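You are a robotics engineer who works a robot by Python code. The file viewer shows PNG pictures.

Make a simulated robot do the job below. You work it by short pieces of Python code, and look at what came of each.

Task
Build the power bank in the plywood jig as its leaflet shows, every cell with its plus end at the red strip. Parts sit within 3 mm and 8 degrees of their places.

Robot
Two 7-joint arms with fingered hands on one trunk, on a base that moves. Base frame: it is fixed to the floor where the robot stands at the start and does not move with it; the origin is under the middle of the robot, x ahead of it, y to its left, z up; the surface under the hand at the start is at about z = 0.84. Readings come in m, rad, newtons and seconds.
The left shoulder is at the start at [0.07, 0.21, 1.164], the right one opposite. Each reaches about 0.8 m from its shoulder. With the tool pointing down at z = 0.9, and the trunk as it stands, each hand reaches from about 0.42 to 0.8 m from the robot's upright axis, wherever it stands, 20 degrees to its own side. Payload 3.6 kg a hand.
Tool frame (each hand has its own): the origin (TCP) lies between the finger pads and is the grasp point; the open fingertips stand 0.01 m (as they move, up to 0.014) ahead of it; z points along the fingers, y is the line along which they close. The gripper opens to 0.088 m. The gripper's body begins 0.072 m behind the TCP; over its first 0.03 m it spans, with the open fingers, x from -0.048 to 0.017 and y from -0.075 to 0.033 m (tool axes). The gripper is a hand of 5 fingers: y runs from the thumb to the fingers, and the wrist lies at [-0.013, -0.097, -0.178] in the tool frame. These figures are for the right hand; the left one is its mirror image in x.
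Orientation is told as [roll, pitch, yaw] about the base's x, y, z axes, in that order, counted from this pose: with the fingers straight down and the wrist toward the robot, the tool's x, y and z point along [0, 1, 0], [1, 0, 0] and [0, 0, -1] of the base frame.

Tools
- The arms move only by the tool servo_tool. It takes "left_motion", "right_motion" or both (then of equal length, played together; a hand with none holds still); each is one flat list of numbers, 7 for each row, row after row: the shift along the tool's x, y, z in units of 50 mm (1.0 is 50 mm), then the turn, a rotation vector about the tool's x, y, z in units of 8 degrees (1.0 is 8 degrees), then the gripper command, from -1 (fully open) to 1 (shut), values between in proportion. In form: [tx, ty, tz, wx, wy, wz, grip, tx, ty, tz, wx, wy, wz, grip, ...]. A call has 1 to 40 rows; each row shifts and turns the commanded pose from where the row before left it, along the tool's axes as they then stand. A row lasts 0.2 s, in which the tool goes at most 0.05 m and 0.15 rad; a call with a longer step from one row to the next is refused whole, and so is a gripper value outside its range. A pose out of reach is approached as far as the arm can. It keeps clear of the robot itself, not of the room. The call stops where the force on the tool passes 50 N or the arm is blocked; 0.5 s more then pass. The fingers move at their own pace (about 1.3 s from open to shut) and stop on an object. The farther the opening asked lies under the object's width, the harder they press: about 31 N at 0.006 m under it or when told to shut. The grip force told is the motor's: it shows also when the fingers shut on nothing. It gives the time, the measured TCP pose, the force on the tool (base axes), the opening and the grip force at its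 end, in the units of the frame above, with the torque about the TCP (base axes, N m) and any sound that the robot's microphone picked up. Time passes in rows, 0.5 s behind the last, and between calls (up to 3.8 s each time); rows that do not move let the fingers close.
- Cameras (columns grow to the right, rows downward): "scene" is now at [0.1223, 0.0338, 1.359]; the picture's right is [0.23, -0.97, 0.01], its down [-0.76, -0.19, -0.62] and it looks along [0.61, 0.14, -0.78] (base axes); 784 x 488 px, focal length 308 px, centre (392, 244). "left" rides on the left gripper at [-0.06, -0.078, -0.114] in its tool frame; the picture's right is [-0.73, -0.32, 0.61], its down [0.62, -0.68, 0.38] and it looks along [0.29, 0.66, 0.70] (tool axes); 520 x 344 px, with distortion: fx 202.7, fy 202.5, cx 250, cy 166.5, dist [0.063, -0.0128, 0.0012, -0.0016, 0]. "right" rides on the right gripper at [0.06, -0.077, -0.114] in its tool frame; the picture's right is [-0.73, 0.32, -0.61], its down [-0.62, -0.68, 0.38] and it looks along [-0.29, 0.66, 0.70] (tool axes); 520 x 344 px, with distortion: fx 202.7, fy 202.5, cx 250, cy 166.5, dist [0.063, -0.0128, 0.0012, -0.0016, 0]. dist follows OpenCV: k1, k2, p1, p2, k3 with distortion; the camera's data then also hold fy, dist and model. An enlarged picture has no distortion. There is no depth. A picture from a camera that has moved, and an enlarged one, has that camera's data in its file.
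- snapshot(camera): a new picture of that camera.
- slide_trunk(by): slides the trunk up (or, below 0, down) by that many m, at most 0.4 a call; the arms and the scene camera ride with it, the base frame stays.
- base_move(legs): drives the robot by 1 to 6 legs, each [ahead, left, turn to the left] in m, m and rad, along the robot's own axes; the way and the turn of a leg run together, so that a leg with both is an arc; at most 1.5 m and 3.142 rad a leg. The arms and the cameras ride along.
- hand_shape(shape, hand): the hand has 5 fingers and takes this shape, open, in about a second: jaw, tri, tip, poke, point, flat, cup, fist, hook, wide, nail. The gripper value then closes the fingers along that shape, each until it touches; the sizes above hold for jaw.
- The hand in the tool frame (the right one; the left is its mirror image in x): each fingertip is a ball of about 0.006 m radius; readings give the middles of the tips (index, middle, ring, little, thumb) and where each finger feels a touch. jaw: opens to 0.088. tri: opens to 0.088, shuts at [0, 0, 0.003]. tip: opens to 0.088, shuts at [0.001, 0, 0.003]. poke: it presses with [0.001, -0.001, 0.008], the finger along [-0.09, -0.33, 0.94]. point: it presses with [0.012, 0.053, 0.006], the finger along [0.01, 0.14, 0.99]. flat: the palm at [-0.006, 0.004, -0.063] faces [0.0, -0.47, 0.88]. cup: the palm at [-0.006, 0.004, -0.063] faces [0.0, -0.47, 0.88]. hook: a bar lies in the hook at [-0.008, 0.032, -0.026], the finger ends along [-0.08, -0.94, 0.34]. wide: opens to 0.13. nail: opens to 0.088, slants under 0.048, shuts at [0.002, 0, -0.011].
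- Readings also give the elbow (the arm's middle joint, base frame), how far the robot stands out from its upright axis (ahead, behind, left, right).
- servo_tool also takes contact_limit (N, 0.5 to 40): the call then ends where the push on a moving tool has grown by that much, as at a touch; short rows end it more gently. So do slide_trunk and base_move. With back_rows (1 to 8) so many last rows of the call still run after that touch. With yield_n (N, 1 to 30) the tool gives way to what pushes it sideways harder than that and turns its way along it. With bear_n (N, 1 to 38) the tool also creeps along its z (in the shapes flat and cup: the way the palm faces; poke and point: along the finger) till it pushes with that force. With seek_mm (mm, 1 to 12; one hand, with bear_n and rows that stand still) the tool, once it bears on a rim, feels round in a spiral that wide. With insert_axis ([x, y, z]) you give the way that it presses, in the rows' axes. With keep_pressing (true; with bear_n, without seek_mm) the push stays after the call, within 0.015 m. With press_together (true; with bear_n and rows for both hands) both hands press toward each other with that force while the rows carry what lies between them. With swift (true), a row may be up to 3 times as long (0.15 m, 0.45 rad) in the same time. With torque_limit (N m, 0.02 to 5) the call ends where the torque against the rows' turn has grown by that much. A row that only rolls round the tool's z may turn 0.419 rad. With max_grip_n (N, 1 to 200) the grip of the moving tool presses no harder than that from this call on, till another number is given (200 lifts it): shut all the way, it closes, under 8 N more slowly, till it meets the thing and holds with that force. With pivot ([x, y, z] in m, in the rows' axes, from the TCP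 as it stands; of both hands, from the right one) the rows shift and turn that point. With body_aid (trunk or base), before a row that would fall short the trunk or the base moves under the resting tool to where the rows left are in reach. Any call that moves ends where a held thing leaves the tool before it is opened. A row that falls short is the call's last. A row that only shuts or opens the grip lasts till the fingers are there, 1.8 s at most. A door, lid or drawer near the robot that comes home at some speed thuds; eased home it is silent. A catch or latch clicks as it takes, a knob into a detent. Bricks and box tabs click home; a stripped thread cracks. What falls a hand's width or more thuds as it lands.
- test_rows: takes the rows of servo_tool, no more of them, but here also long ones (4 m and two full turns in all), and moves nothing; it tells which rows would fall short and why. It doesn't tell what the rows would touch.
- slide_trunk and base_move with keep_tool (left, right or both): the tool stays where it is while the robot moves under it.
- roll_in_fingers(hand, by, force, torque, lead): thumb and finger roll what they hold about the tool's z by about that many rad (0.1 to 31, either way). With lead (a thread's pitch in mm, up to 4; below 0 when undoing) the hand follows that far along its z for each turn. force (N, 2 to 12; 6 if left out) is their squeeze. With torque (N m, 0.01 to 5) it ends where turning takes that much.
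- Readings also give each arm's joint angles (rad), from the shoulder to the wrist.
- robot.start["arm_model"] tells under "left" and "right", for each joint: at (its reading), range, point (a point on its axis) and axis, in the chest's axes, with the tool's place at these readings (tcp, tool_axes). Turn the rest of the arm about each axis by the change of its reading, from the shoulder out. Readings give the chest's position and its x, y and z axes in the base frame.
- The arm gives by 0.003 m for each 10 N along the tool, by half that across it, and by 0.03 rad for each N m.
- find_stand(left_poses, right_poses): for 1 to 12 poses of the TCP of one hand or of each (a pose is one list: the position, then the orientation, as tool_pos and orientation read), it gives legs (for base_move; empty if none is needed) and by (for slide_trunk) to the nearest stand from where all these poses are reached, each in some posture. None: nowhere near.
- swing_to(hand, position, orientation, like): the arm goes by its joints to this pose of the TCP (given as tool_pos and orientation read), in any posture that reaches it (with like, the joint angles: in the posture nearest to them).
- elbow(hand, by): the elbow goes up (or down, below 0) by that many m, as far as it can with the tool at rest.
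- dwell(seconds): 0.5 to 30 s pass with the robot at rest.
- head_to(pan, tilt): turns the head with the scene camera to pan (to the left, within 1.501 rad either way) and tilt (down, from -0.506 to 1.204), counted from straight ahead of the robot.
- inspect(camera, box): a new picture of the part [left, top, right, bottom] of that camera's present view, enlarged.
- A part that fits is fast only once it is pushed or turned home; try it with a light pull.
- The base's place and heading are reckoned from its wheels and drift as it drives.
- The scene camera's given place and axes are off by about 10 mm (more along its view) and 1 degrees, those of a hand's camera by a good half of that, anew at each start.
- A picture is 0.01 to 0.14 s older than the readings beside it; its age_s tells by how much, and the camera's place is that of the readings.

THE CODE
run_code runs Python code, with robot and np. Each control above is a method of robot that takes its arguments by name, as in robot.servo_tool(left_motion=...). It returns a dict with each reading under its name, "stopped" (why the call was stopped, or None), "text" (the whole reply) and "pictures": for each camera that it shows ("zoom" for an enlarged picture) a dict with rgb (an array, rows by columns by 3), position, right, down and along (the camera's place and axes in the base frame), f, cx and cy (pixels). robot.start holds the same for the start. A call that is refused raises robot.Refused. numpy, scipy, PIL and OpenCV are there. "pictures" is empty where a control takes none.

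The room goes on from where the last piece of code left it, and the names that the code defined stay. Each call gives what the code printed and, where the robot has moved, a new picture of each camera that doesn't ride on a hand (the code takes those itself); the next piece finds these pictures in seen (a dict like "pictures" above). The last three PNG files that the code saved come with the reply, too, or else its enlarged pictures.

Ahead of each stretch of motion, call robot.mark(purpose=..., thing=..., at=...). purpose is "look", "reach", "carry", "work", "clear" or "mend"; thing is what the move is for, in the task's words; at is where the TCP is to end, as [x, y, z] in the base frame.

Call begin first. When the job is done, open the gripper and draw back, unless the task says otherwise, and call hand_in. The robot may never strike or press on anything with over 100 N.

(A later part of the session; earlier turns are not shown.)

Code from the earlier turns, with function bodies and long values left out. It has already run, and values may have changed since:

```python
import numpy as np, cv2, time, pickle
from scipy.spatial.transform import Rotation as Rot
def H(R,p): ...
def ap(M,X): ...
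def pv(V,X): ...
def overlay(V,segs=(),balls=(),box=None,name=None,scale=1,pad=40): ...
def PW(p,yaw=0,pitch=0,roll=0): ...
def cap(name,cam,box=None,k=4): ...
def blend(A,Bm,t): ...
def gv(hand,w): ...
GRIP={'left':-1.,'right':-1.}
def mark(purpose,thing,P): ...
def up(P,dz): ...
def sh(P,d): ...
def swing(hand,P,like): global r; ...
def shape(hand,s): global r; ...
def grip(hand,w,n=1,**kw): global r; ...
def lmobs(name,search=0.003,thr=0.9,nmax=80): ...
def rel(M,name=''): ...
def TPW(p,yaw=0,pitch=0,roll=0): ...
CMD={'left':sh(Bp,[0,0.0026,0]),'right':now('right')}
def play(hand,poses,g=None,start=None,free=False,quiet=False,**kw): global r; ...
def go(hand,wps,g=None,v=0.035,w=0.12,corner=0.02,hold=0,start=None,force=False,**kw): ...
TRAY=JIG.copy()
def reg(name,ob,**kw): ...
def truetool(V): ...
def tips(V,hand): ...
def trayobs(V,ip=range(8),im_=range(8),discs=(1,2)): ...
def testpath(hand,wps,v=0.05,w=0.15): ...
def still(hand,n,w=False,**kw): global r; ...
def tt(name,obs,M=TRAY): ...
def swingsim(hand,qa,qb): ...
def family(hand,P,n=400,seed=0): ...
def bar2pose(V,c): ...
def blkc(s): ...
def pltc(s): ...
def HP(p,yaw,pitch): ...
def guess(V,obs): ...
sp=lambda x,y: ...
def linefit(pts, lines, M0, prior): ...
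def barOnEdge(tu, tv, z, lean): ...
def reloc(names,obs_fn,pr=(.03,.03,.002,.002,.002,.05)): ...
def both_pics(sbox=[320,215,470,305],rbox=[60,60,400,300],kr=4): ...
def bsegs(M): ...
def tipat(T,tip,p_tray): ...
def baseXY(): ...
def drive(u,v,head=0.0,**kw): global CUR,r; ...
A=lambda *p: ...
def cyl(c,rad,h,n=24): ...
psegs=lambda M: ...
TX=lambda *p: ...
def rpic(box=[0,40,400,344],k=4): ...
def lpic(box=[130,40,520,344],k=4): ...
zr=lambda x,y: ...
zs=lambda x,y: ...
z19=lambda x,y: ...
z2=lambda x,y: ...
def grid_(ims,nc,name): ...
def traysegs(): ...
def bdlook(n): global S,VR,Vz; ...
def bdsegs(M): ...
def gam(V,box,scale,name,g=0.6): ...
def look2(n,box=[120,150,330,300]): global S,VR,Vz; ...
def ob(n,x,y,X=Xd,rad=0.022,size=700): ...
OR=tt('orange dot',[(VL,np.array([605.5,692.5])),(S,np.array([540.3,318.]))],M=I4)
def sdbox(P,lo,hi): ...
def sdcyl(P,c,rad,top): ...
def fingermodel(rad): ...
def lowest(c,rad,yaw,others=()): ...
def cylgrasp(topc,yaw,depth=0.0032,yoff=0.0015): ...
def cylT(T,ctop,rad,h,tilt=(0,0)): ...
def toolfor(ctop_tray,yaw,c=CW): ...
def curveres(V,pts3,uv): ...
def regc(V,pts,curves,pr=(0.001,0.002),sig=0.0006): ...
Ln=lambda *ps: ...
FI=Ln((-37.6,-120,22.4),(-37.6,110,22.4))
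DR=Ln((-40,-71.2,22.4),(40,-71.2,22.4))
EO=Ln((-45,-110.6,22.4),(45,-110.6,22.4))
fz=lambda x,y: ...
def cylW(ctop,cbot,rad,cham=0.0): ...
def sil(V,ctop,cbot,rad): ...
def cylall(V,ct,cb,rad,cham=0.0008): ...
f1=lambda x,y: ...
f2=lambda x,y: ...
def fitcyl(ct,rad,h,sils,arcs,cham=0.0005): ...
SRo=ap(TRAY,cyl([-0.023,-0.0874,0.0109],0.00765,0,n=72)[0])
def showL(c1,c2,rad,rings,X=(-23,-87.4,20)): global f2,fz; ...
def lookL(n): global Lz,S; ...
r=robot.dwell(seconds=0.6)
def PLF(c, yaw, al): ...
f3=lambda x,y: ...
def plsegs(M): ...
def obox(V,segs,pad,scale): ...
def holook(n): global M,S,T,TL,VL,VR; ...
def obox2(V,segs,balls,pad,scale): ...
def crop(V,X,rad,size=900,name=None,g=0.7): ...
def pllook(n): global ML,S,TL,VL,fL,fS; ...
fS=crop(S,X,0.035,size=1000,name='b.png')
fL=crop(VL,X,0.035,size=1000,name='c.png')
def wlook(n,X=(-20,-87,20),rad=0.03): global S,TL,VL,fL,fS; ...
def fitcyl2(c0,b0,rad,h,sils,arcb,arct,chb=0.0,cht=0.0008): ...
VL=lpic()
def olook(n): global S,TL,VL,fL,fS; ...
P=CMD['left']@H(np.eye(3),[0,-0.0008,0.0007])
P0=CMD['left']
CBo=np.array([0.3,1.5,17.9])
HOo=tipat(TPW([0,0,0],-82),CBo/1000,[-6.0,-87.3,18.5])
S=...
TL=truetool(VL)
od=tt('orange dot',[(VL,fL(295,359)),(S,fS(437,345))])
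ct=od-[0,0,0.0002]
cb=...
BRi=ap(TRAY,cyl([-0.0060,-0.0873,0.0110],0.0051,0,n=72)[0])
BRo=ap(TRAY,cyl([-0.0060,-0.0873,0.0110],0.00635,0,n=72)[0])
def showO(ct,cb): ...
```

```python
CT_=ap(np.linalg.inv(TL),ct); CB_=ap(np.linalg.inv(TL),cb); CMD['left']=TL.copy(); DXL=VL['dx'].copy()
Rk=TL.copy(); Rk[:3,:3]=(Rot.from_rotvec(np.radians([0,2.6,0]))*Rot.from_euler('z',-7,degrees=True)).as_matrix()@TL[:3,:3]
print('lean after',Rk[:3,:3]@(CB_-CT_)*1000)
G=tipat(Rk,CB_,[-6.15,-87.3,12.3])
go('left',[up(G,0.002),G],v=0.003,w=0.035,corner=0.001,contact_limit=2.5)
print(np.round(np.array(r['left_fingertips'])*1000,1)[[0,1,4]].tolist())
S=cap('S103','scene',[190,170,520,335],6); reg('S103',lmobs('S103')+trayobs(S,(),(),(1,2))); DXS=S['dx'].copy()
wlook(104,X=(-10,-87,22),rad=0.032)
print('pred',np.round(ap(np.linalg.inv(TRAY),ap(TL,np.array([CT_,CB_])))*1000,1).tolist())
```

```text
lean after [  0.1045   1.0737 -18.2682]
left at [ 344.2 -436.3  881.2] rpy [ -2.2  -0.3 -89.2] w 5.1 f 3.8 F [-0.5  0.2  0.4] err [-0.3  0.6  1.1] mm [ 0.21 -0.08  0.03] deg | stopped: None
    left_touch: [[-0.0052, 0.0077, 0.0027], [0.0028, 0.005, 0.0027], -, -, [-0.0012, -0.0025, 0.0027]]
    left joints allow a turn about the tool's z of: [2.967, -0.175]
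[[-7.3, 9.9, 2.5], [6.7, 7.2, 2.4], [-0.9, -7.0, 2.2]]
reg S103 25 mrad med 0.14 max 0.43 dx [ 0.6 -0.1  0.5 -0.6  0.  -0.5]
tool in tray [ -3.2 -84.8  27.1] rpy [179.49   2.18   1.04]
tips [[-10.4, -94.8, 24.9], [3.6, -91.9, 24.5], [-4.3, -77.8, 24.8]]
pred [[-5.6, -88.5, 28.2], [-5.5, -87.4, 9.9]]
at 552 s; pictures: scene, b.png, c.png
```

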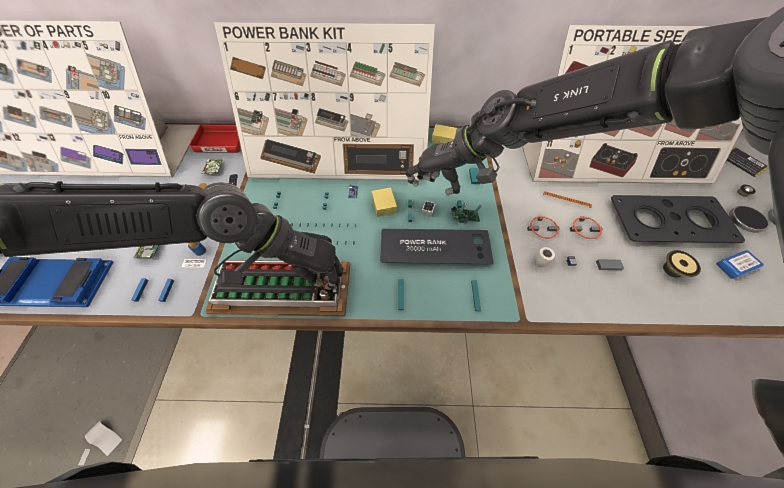

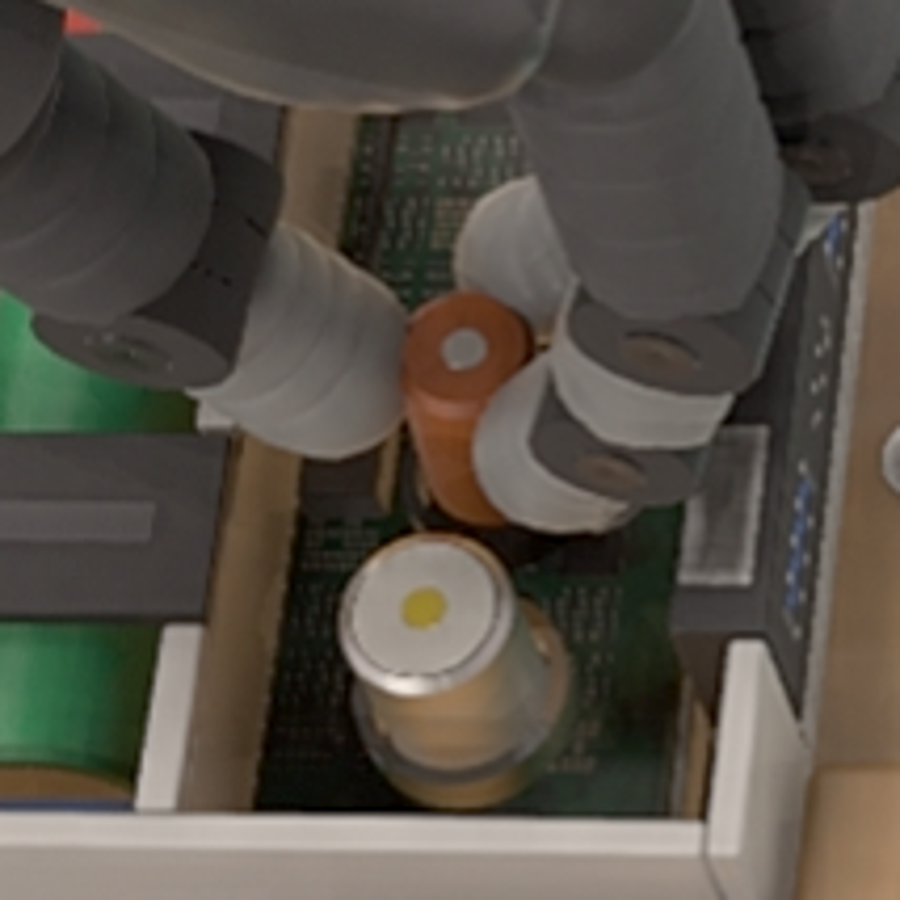

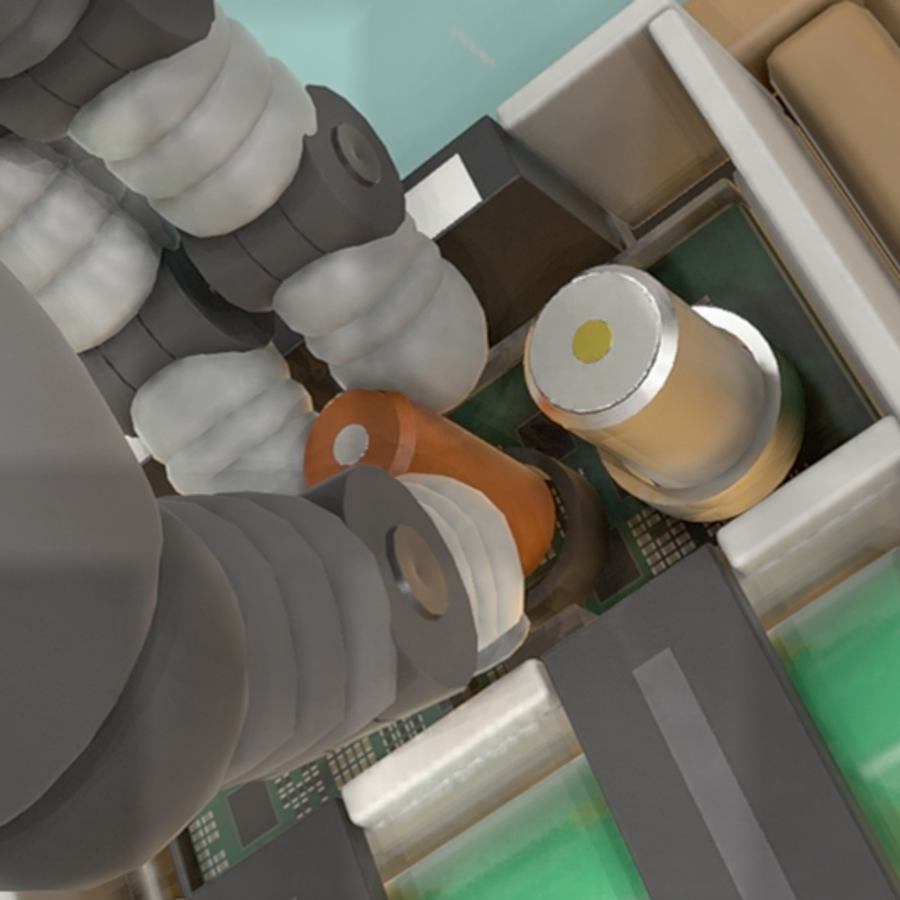

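```python
WD=TX(-22.95,-87.2,24.75)
regc(VL,[(TX(-23.3,-103.9,22.2),fL(518,176)),(TX(-23.3,-110.6,22.2),fL(487,115)),(TX(-37.6,-108.5,22.4),fL(650,25)),(WD,fL(591,341))],[(EO,fL(503,104)),(FI,fL(735,170)),(FI,fL(885,417)),(DR,fL(720,529)),(DR,fL(880,420)),(DR,fL(347,784)),(DR,fL(525,660)),(SRo,fL(780,385)),(SRo,fL(680,509))])
TL=truetool(VL); rel(TL,'tool')
wd=tt('white dot',[(VL,fL(591,341)),(S,fS(424,608))])
od=tt('orange dot',[(VL,fL(351,444)),(S,fS(463,349))])
ct=od-[0,0,0.0002]
cb=fitcyl(ct,0.0048,0.0183,[(VL,fL(415,403)),(VL,fL(470,433)),(VL,fL(525,467)),(S,fS(409,420)),(S,fS(428,480))],[(VL,fL(555,510)),(VL,fL(546,548)),(VL,fL(527,573)),(S,fS(450,512)),(S,fS(485,527))],cham=0.0003)
print(ap(np.linalg.inv(TRAY),np.array([ct,cb]))*1000)
showO(ct,cb)
crop(VL,TX(-7,-87,12),0.011,size=800,name='c.png',g=0.5)
```

```text
regc [-1.9  0.4 -0.5 -0.7 -2.5 -0.9] res [ 1.   4.1 -0.4  3.8 -4.9 -1.9 -2.9 -0.1  0.5  1.7  6.3  0.4  0.7 -1.1  1.1  3.5  5.9]
tool in tray [ -3.2 -84.8  29. ] rpy [179.47   2.15   1.06]
white dot [-22.9 -87.1  24.7] res [1.7 0.7]
orange dot [ -5.5 -88.5  29.8] res [1.5 0.6]
foot offset [-0.71  1.2 ] res mm [-0.03 -0.1   0.07 -0.03 -0.23  0.31  0.26  0.24 -0.29  0.02]
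[[ -5.5081 -88.5339  29.5541]
 [ -6.2195 -87.3311  11.3075]]
at 552 s; pictures: a.png, b.png, c.png
```

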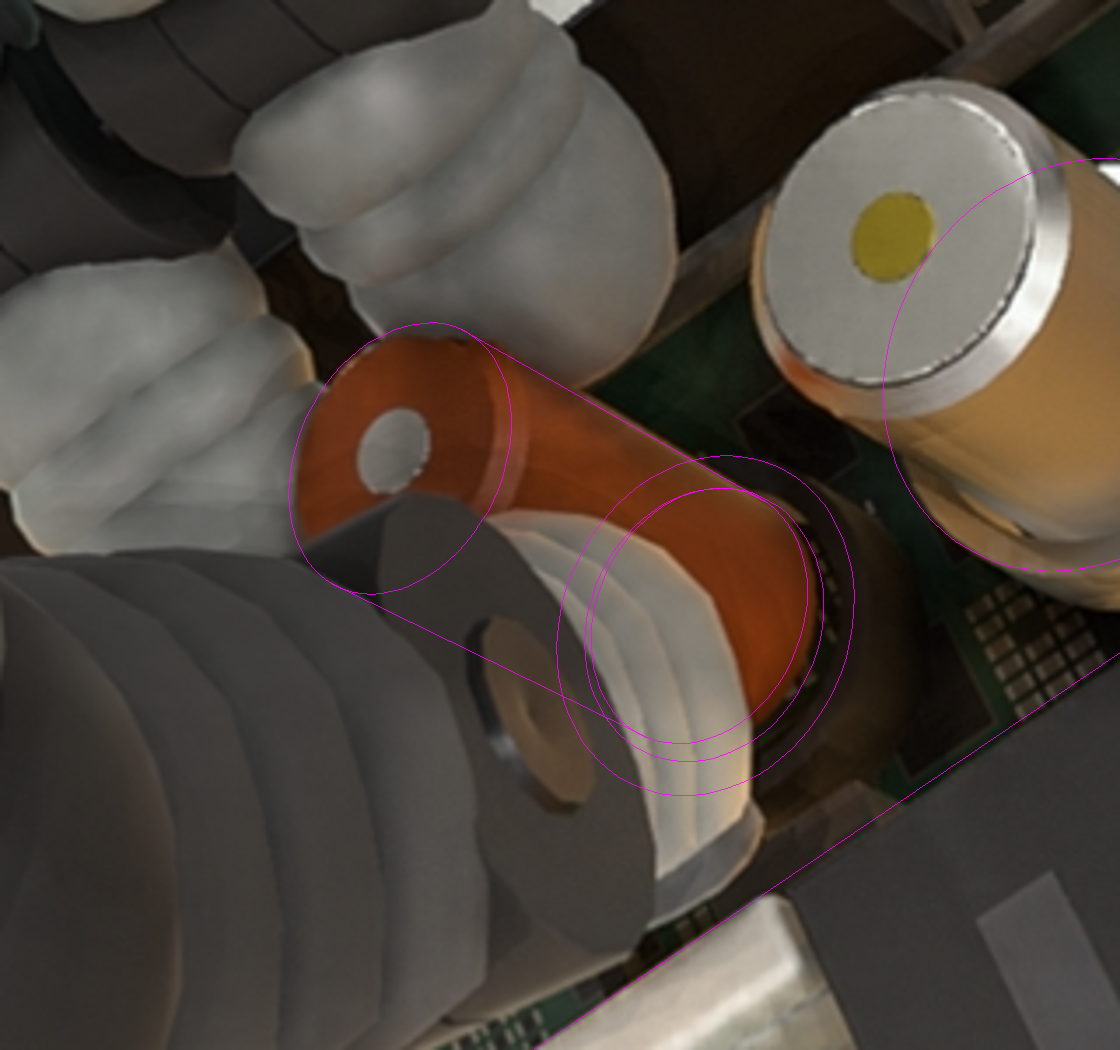

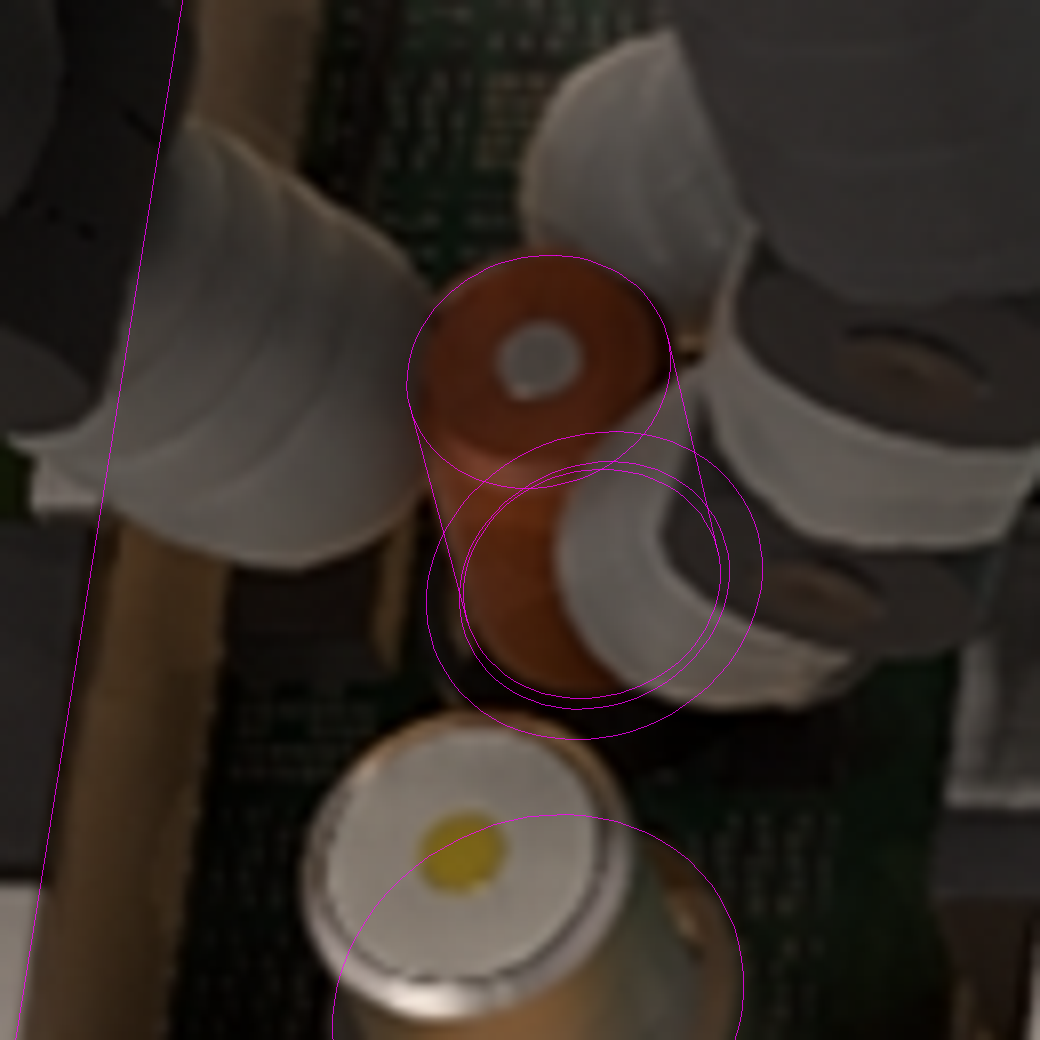

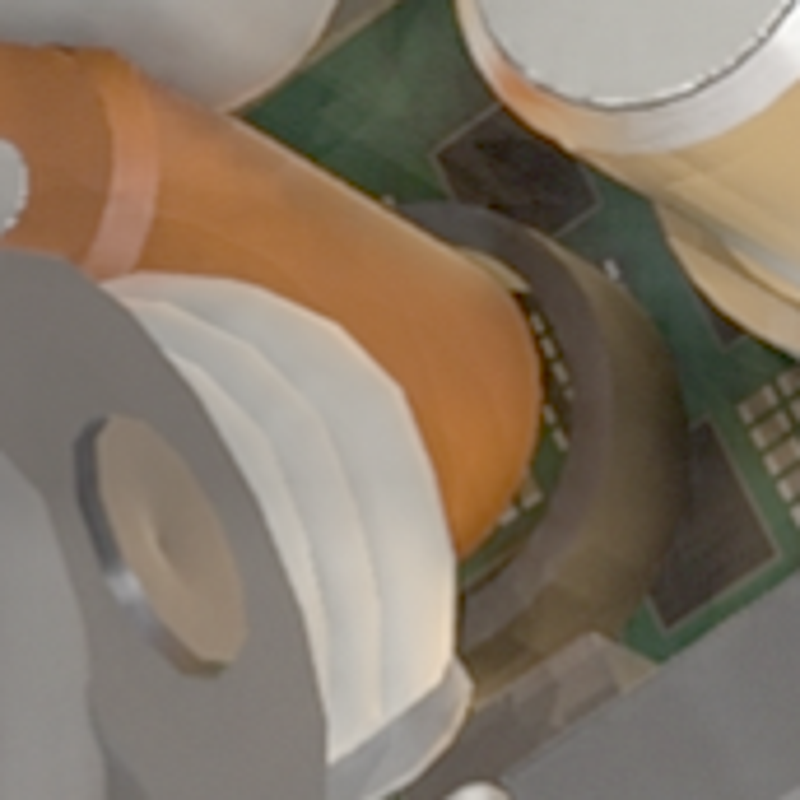

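```python
CT_=ap(np.linalg.inv(TL),ct); CB_=ap(np.linalg.inv(TL),cb); DXL=VL['dx'].copy()
P0=CMD['left'].copy()
ps=[sh(P0,[-0.0001,0.0001,-z/1000]) for z in (0.5,1.1,1.7,2.3,2.9)]
play('left',ps+[ps[-1]],contact_limit=2.5)
print([l for l in r['text'].split('\n') if 'heard' in l]); print(np.round(np.array(r['left_fingertips'])*1000,1)[[0,1,4]].tolist())
S=cap('S105','scene',[190,170,520,335],6); reg('S105',lmobs('S105')+trayobs(S,(),(),(1,2))); DXS=S['dx'].copy()
wlook(106,X=(-10,-87,22),rad=0.032)
```

```text
left at [ 342.6 -436.7  876.9] rpy [ -2.2  -0.3 -89.2] w 4.9 f 3.0 F [-0.7  0.5  1.2] err [-1.8  0.1 -0.3] mm [ 0.21 -0.08  0.03] deg | stopped: None
    left_touch: [[-0.0041, 0.0059, 0.0033], [0.003, 0.0055, 0.0019], -, -, [-0.0006, -0.0023, 0.0035]]
    left joints allow a turn about the tool's z of: [2.967, -0.175]
[]
[[-6.9, 8.3, 3.8], [6.7, 7.2, 2.4], [-0.9, -7.0, 2.2]]
reg S105 24 mrad med 0.15 max 0.41 dx [ 0.6 -0.1  0.4 -0.7  0.  -0.5]
tool in tray [ -2.8 -85.4  27.5] rpy [179.41   2.27   1.18]
tips [[-9.6, -93.9, 24.0], [4.0, -92.5, 24.9], [-3.9, -78.4, 25.2]]
at 553 s; pictures: scene, b.png, c.png
```

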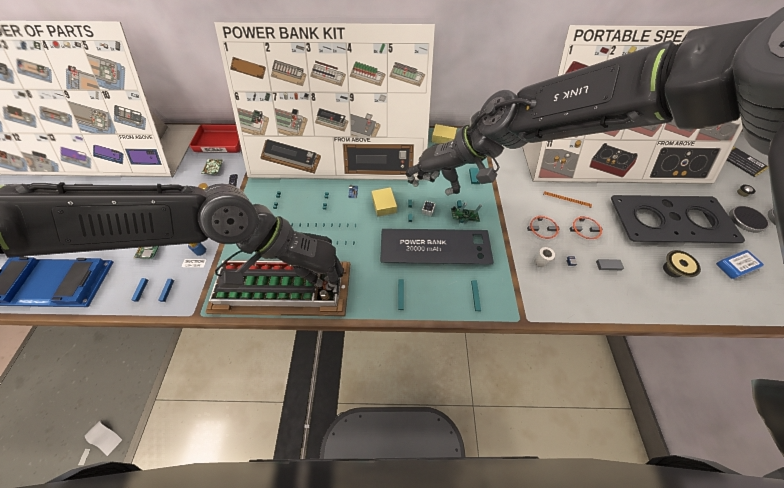

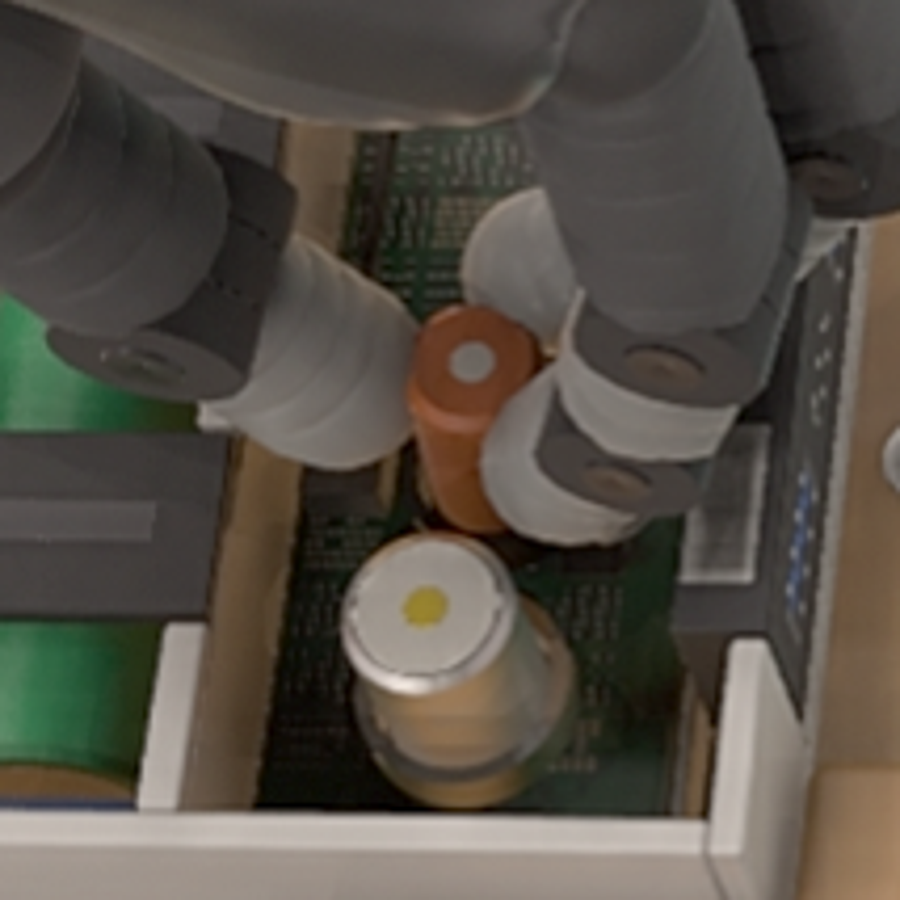

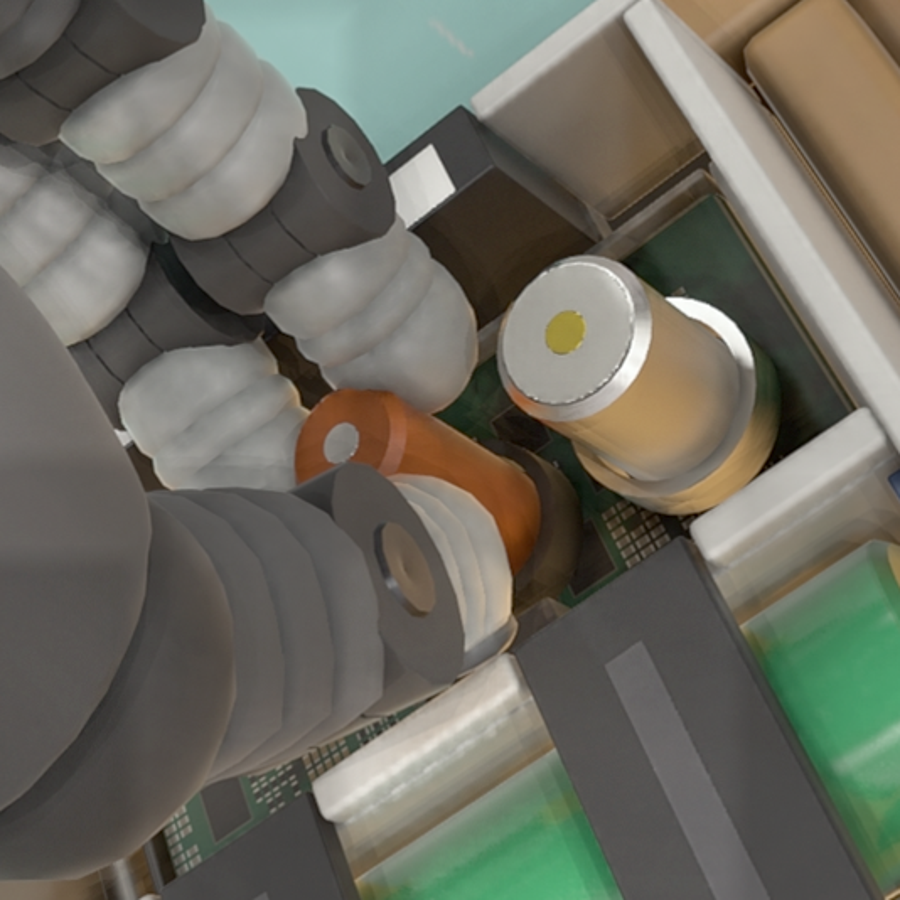

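```python
regc(VL,[(TX(-23.3,-103.9,22.2),fL(494,166)),(TX(-23.3,-110.6,22.2),fL(461,105)),(TX(-37.6,-108.5,22.4),fL(623,15)),(WD,fL(565,332))],[(EO,fL(477,93)),(FI,fL(708,160)),(FI,fL(867,410)),(DR,fL(694,522)),(DR,fL(857,410)),(DR,fL(317,779)),(DR,fL(500,654)),(SRo,fL(755,375)),(SRo,fL(655,501))])
TL=truetool(VL); rel(TL,'tool'); DXL=VL['dx'].copy()
wd=tt('white dot',[(VL,fL(565,332)),(S,fS(425,607))])
od=tt('orange dot',[(VL,fL(342,442)),(S,fS(472,362))])
tt('index ball',[(VL,fL(388,322)),(S,fS(565,462))]); tt('plate',[(VL,fL(456,190)),(S,fS(755,583))])
print(np.round(ap(np.linalg.inv(TRAY),tips(VL,'left'))*1000,1)[[0,1,4]].tolist())
```

```text
regc [-1.   0.5 -0.  -0.6 -1.5 -0.1] res [-0.1  3.9  0.3  3.4 -2.4 -3.1 -3.  -0.1  1.2  3.9  2.6  0.5  1.7 -0.8  0.   2.6  5. ]
tool in tray [ -3.3 -85.3  26.5] rpy [179.45   2.28   1.12]
white dot [-23.  -87.1  24.7] res [1.7 0.7]
orange dot [ -5.7 -88.7  27.6] res [2.  0.8]
index ball [-12.1 -95.8  25.9] res [0.3 0.1]
plate [ -18.1 -108.5   17.6] res [3.5 1.6]
[[-10.2, -93.8, 23.1], [3.4, -92.4, 24.0], [-4.5, -78.4, 24.3]]
at 553 s; pictures: none, as the robot has not moved
```

```python
P0=CMD['left'].copy()
ps=[sh(P0,[0,-0.0002,-0.0003]),sh(P0,[0,-0.0005,-0.0003]),sh(P0,[0,-0.0007,-0.0003]),sh(P0,[0,-0.0007,-0.0003])]
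play('left',ps,g=gv('left',0.0095))
print([l for l in r['text'].split('\n') if 'heard' in l]); print(np.round(np.array(r['left_fingertips'])*1000,1)[[0,1,4]].tolist())
wlook(107,X=(-10,-87,22),rad=0.032)
```

```text
left at [ 341.5 -436.5  879.1] rpy [ -2.2  -0.3 -89.2] w 12.4 f 5.3 F [ 0.7 -1.7  1.1] err [-2.9  1.   2.2] mm [ 0.21 -0.08  0.03] deg | stopped: None
    left_touch: [[-0.0039, 0.0163, 0.004], [0.0061, 0.0143, 0.003], -, -, [-0.0024, -0.0145, 0.0033]]
    left joints allow a turn about the tool's z of: [2.967, -0.175]
[]
[[-7.0, 10.7, 2.3], [7.5, 8.9, 2.5], [-1.2, -9.2, 1.3]]
tool in tray [ -3.7 -84.   25.8] rpy [179.58   2.2    1.02]
tips [[-10.5, -94.9, 23.9], [3.9, -92.8, 23.1], [-5.1, -74.8, 24.5]]
at 555 s; pictures: scene, b.png, c.png
```

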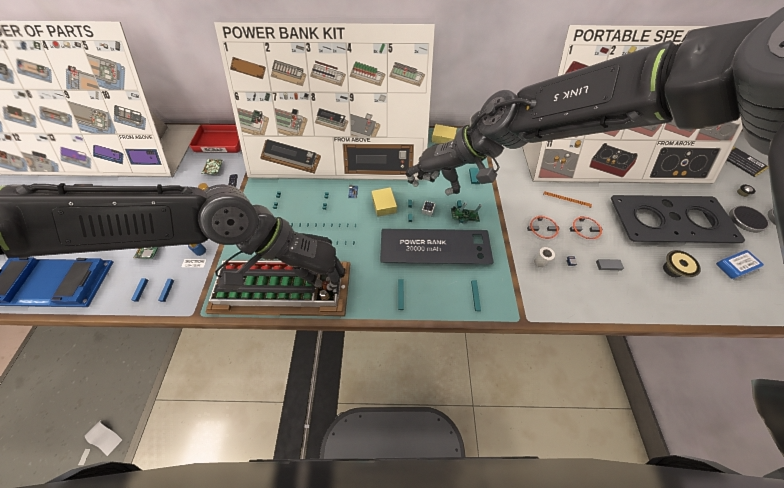

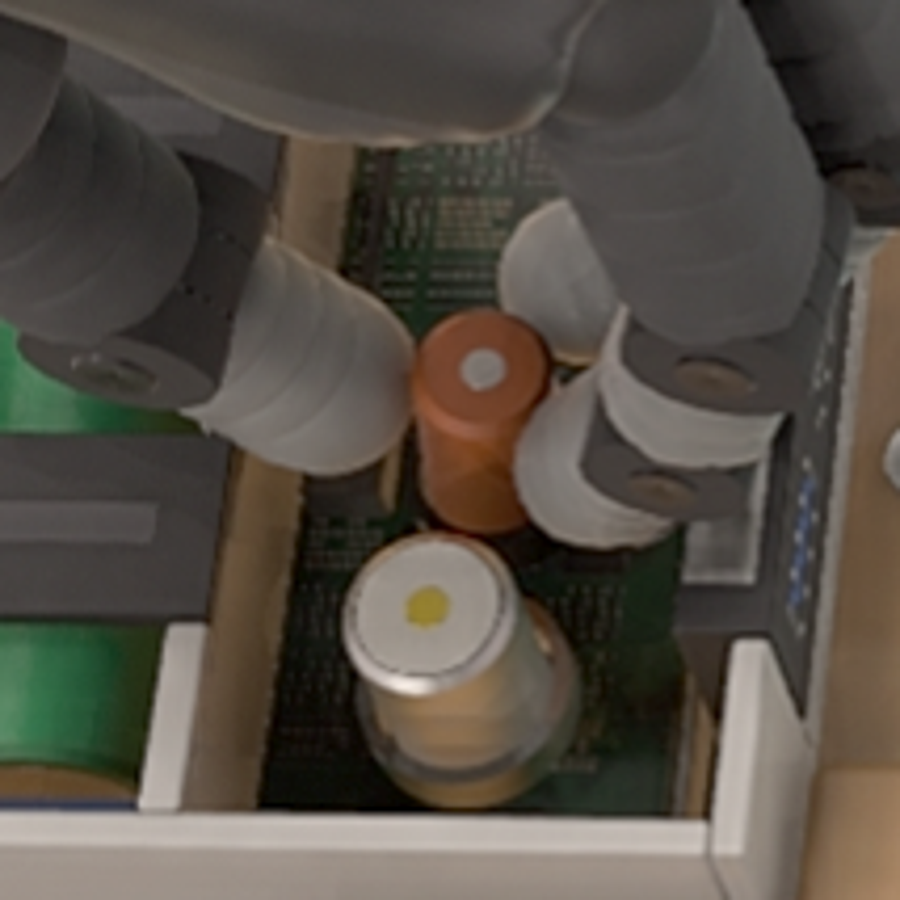

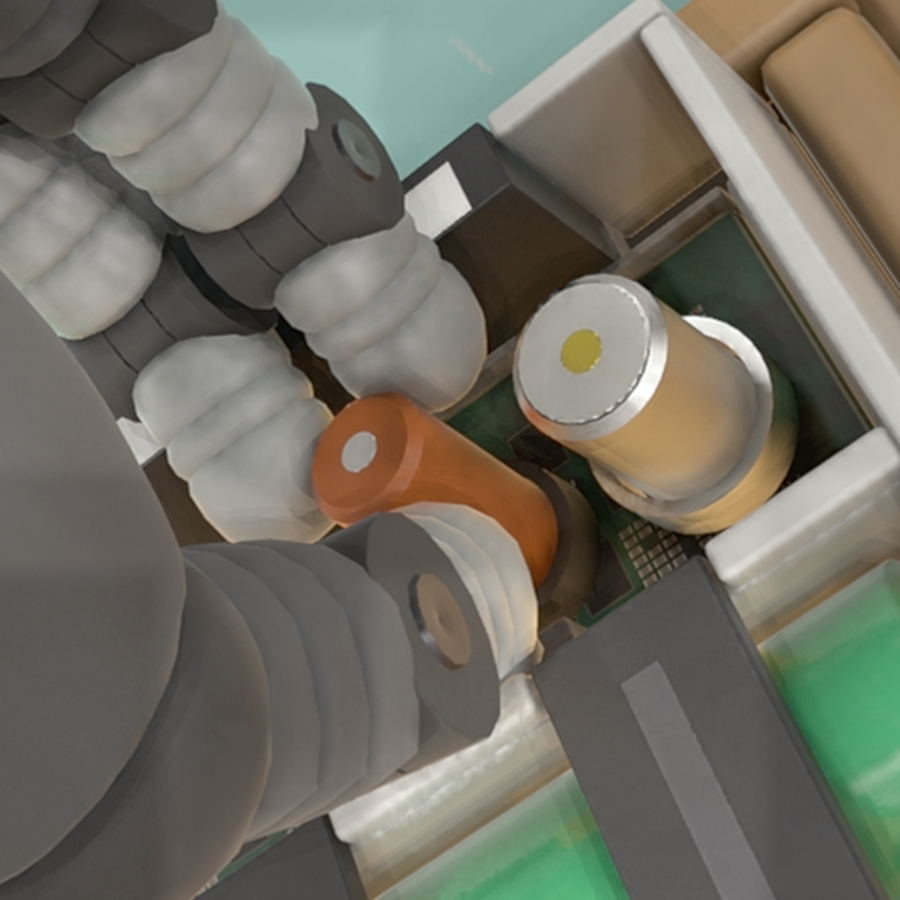

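```python
import inspect as _i
print(CMD['left'], GRIP)
print(rel(CMD['left']) if True else '')
```

```text
[[ 0.9991  0.0138 -0.0396  0.3444]
 [ 0.0134 -0.9999 -0.0102 -0.4375]
 [-0.0397  0.0097 -0.9992  0.877 ]
 [ 0.      0.      0.      1.    ]] {'left': 0.7840909090909091, 'right': -0.2272727272727273}
 in tray [ -3.9 -85.2  26.3] rpy [179.45   2.28   0.92]
None
at 555 s; pictures: none, as the robot has not moved
```

```python
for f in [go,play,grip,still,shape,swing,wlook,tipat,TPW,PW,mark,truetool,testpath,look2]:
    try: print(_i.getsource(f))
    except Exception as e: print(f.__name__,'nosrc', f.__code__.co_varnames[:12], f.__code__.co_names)
wlook(108,(-8,-87,20),0.03)
```

```text
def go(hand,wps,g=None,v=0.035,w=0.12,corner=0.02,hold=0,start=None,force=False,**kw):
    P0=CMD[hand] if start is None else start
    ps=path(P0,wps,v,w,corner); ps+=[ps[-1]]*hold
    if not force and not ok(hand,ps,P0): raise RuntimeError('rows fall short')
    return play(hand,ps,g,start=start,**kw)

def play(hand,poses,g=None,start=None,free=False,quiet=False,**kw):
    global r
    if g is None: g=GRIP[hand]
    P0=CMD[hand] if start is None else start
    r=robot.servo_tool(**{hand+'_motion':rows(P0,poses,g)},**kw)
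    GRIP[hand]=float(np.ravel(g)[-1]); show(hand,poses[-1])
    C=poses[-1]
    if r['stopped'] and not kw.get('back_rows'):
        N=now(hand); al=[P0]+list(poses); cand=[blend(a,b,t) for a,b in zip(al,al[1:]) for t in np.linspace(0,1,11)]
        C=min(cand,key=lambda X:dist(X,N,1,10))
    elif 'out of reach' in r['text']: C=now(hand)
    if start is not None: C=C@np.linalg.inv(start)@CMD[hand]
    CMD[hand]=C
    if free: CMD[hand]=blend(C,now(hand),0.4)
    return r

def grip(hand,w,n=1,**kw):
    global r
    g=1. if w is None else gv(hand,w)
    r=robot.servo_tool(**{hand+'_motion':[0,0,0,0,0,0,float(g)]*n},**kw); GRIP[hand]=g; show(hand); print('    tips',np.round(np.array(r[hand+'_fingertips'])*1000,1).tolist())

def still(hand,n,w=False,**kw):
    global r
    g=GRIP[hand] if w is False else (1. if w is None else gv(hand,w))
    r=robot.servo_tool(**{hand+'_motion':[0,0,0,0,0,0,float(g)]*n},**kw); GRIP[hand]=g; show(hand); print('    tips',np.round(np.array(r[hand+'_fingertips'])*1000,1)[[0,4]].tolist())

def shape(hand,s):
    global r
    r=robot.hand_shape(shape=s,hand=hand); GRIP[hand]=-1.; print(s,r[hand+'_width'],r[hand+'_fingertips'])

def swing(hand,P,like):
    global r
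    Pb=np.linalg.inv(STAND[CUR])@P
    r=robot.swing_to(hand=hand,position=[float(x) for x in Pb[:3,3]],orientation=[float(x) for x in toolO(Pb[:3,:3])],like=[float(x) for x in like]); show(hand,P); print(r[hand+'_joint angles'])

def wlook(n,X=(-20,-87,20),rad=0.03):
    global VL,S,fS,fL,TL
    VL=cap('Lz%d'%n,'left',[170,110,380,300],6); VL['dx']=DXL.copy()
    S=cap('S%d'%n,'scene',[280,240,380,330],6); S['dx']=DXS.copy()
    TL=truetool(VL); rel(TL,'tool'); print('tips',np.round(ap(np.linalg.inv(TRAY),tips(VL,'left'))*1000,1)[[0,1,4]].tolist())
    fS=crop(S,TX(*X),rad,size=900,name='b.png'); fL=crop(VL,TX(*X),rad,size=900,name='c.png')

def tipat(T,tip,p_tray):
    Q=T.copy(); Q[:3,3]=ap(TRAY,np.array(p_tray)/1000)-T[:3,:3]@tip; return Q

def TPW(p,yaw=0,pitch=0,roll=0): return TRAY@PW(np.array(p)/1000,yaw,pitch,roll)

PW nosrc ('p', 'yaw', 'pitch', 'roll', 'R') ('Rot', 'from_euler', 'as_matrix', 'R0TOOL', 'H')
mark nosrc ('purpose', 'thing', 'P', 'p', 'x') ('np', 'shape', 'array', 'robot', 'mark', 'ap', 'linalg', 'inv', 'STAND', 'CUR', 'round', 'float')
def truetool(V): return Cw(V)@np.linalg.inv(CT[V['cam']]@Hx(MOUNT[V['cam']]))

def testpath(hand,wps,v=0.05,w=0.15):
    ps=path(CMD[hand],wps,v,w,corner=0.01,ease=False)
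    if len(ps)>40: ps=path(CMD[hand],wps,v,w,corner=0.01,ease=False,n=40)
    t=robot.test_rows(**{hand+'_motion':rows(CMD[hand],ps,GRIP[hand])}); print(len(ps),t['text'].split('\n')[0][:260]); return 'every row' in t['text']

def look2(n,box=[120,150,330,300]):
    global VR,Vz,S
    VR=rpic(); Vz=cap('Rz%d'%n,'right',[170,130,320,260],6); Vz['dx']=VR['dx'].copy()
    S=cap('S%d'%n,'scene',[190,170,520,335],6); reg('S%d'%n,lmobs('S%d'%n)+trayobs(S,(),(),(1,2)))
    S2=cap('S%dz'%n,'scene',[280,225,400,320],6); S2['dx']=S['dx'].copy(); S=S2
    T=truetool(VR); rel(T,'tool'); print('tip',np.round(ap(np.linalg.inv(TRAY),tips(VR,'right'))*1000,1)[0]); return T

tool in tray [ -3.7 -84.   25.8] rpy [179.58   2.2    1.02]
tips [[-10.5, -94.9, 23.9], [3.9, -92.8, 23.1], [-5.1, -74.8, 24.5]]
at 555 s; pictures: b.png, c.png
```

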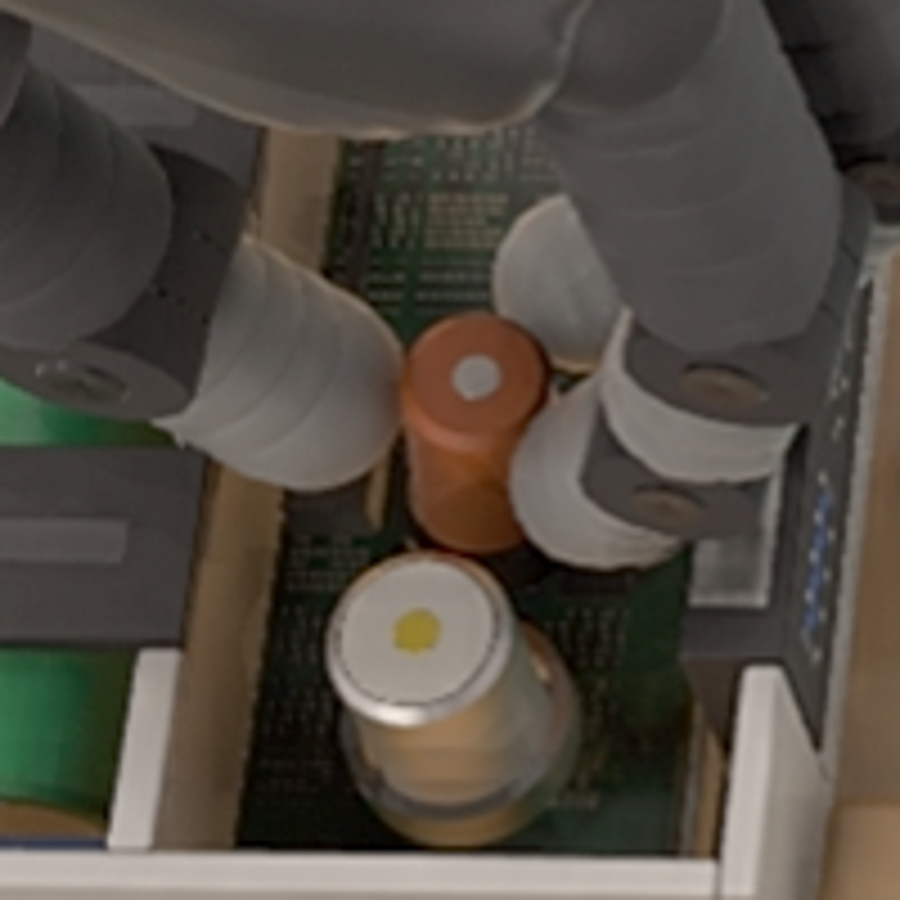

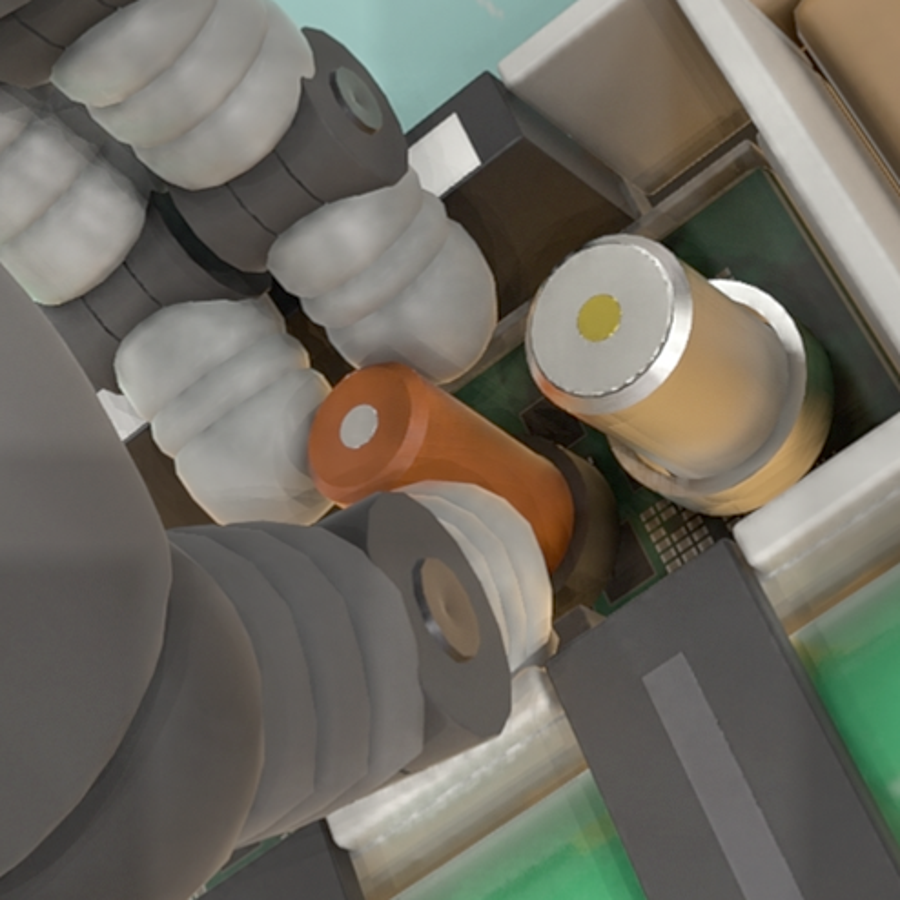

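```python
tt('orange dot',[(S,fS(477,378)),(VL,fL(359,427))],TRAY)
tt('white dot',[(S,fS(416,631)),(VL,fL(599,318))],TRAY)
print(r['text'])
```

```text
orange dot [ -5.  -89.   25.6] res [0.1 0.2]
white dot [-22.1 -86.8  22.9] res [0.6 1.4]
time_s: 554.9
left_tool_pos: [0.4591, -0.3056, 0.8785]
left_orientation: [-0.039, -0.006, -1.226]
left_ft_force: [1.2, -1.4, 1.1]
left_wrist_torque: [-0.02, 0.01, -0.02]
left_width: 0.0124
left_finger_force: 5.3
left_shape: tri
left_fingertips: [[-0.007, 0.0107, 0.0023], [0.0075, 0.0089, 0.0025], [0.0211, -0.0052, -0.0522], [0.0315, -0.0063, -0.0572], [-0.0012, -0.0092, 0.0013]]
left_touch: [[-0.0039, 0.0163, 0.004], [0.0061, 0.0143, 0.003], -, -, [-0.0024, -0.0145, 0.0033]]
left_joint angles: [1.51, 0.963, -2.037, 2.053, 1.787, -0.597, -0.749]
left_elbow: [0.2416, -0.0389, 1.1856]
right_tool_pos: [0.7091, -0.4309, 0.906]
right_orientation: [0.002, 0.0, 1.586]
right_ft_force: [-0.5, -0.5, 0.0]
right_wrist_torque: [0.01, 0.01, 0.01]
right_width: 0.0541
right_finger_force: 0.0
right_shape: nail
right_fingertips: [[0.0002, 0.0324, -0.0073], [-0.0081, -0.0031, -0.04], [-0.0212, -0.0065, -0.0463], [-0.0315, -0.007, -0.0517], [0.0006, -0.034, -0.0084]]
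right_joint angles: [1.824, 0.41, -2.449, 1.415, -0.319, 0.408, 1.974]
right_elbow: [0.5944, -0.7231, 1.2599]
left joints allow a turn about the tool's z of: [2.967, -0.175]
trunk travel left (down, up): [-0.746, 0.194]
robot x, y, heading: [0.1482, -0.5532, 0.358]
stands out: [0.624, 0.267, 0.52, 0.392]
chest position: [0.1521, -0.5497, 1.2104]
chest axes: [[0.938, 0.3466, -0.0031], [-0.3466, 0.938, -0.0003], [0.0028, 0.0013, 1.0]]
head pan, tilt: [0.0, 1.002]
at 555 s; pictures: none, as the robot has not moved
```

```python
P0=CMD['left'].copy()
def upz(P,d):
    Q=P.copy(); Q[2,3]+=d; return Q
mark('clear','orange cylinder',upz(P0,0.014))
zs=[0.5,1.2,2,3,4,5.5,7,9,11,12.8,14]
play('left',[upz(P0,z/1000) for z in zs])
print([l for l in r['text'].split('\n') if 'left_f' in l or 'touch' in l or 'heard' in l or 'left_w' in l])
wlook(109,(-8,-87,20),0.03)
```

```text
left at [ 342.  -436.9  891. ] rpy [ -2.2  -0.3 -89.2] w 6.2 f 1.2 F [-0.2  0.3 -0. ] err [-2.4  0.5  0.1] mm [ 0.21 -0.08  0.03] deg | stopped: None
    left_touch: [[-0.0039, 0.006, 0.0027], -, -, -, [0.0005, -0.0029, 0.0033]]
    left joints allow a turn about the tool's z of: [2.967, -0.175]
['left_ft_force: [-0.3, 0.2, 0.0]', 'left_wrist_torque: [-0.03, 0.02, 0.0]', 'left_width: 0.0062', 'left_finger_force: 1.2', 'left_fingertips: [[-0.0059, 0.0104, 0.0028], [0.0065, 0.0085, 0.0031], [0.021, -0.0067, -0.0475], [0.0306, -0.0065, -0.0525], [-0.0002, -0.0089, 0.0023]]', 'left_touch: [[-0.0039, 0.006, 0.0027], -, -, -, [0.0005, -0.0029, 0.0033]]']
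tool in tray [ -4.3 -84.9  40.2] rpy [179.58   2.13   1.04]
tips [[-10.1, -95.4, 37.7], [2.2, -93.3, 36.9], [-4.8, -76.0, 37.9]]
at 557 s; pictures: scene, b.png, c.png
```

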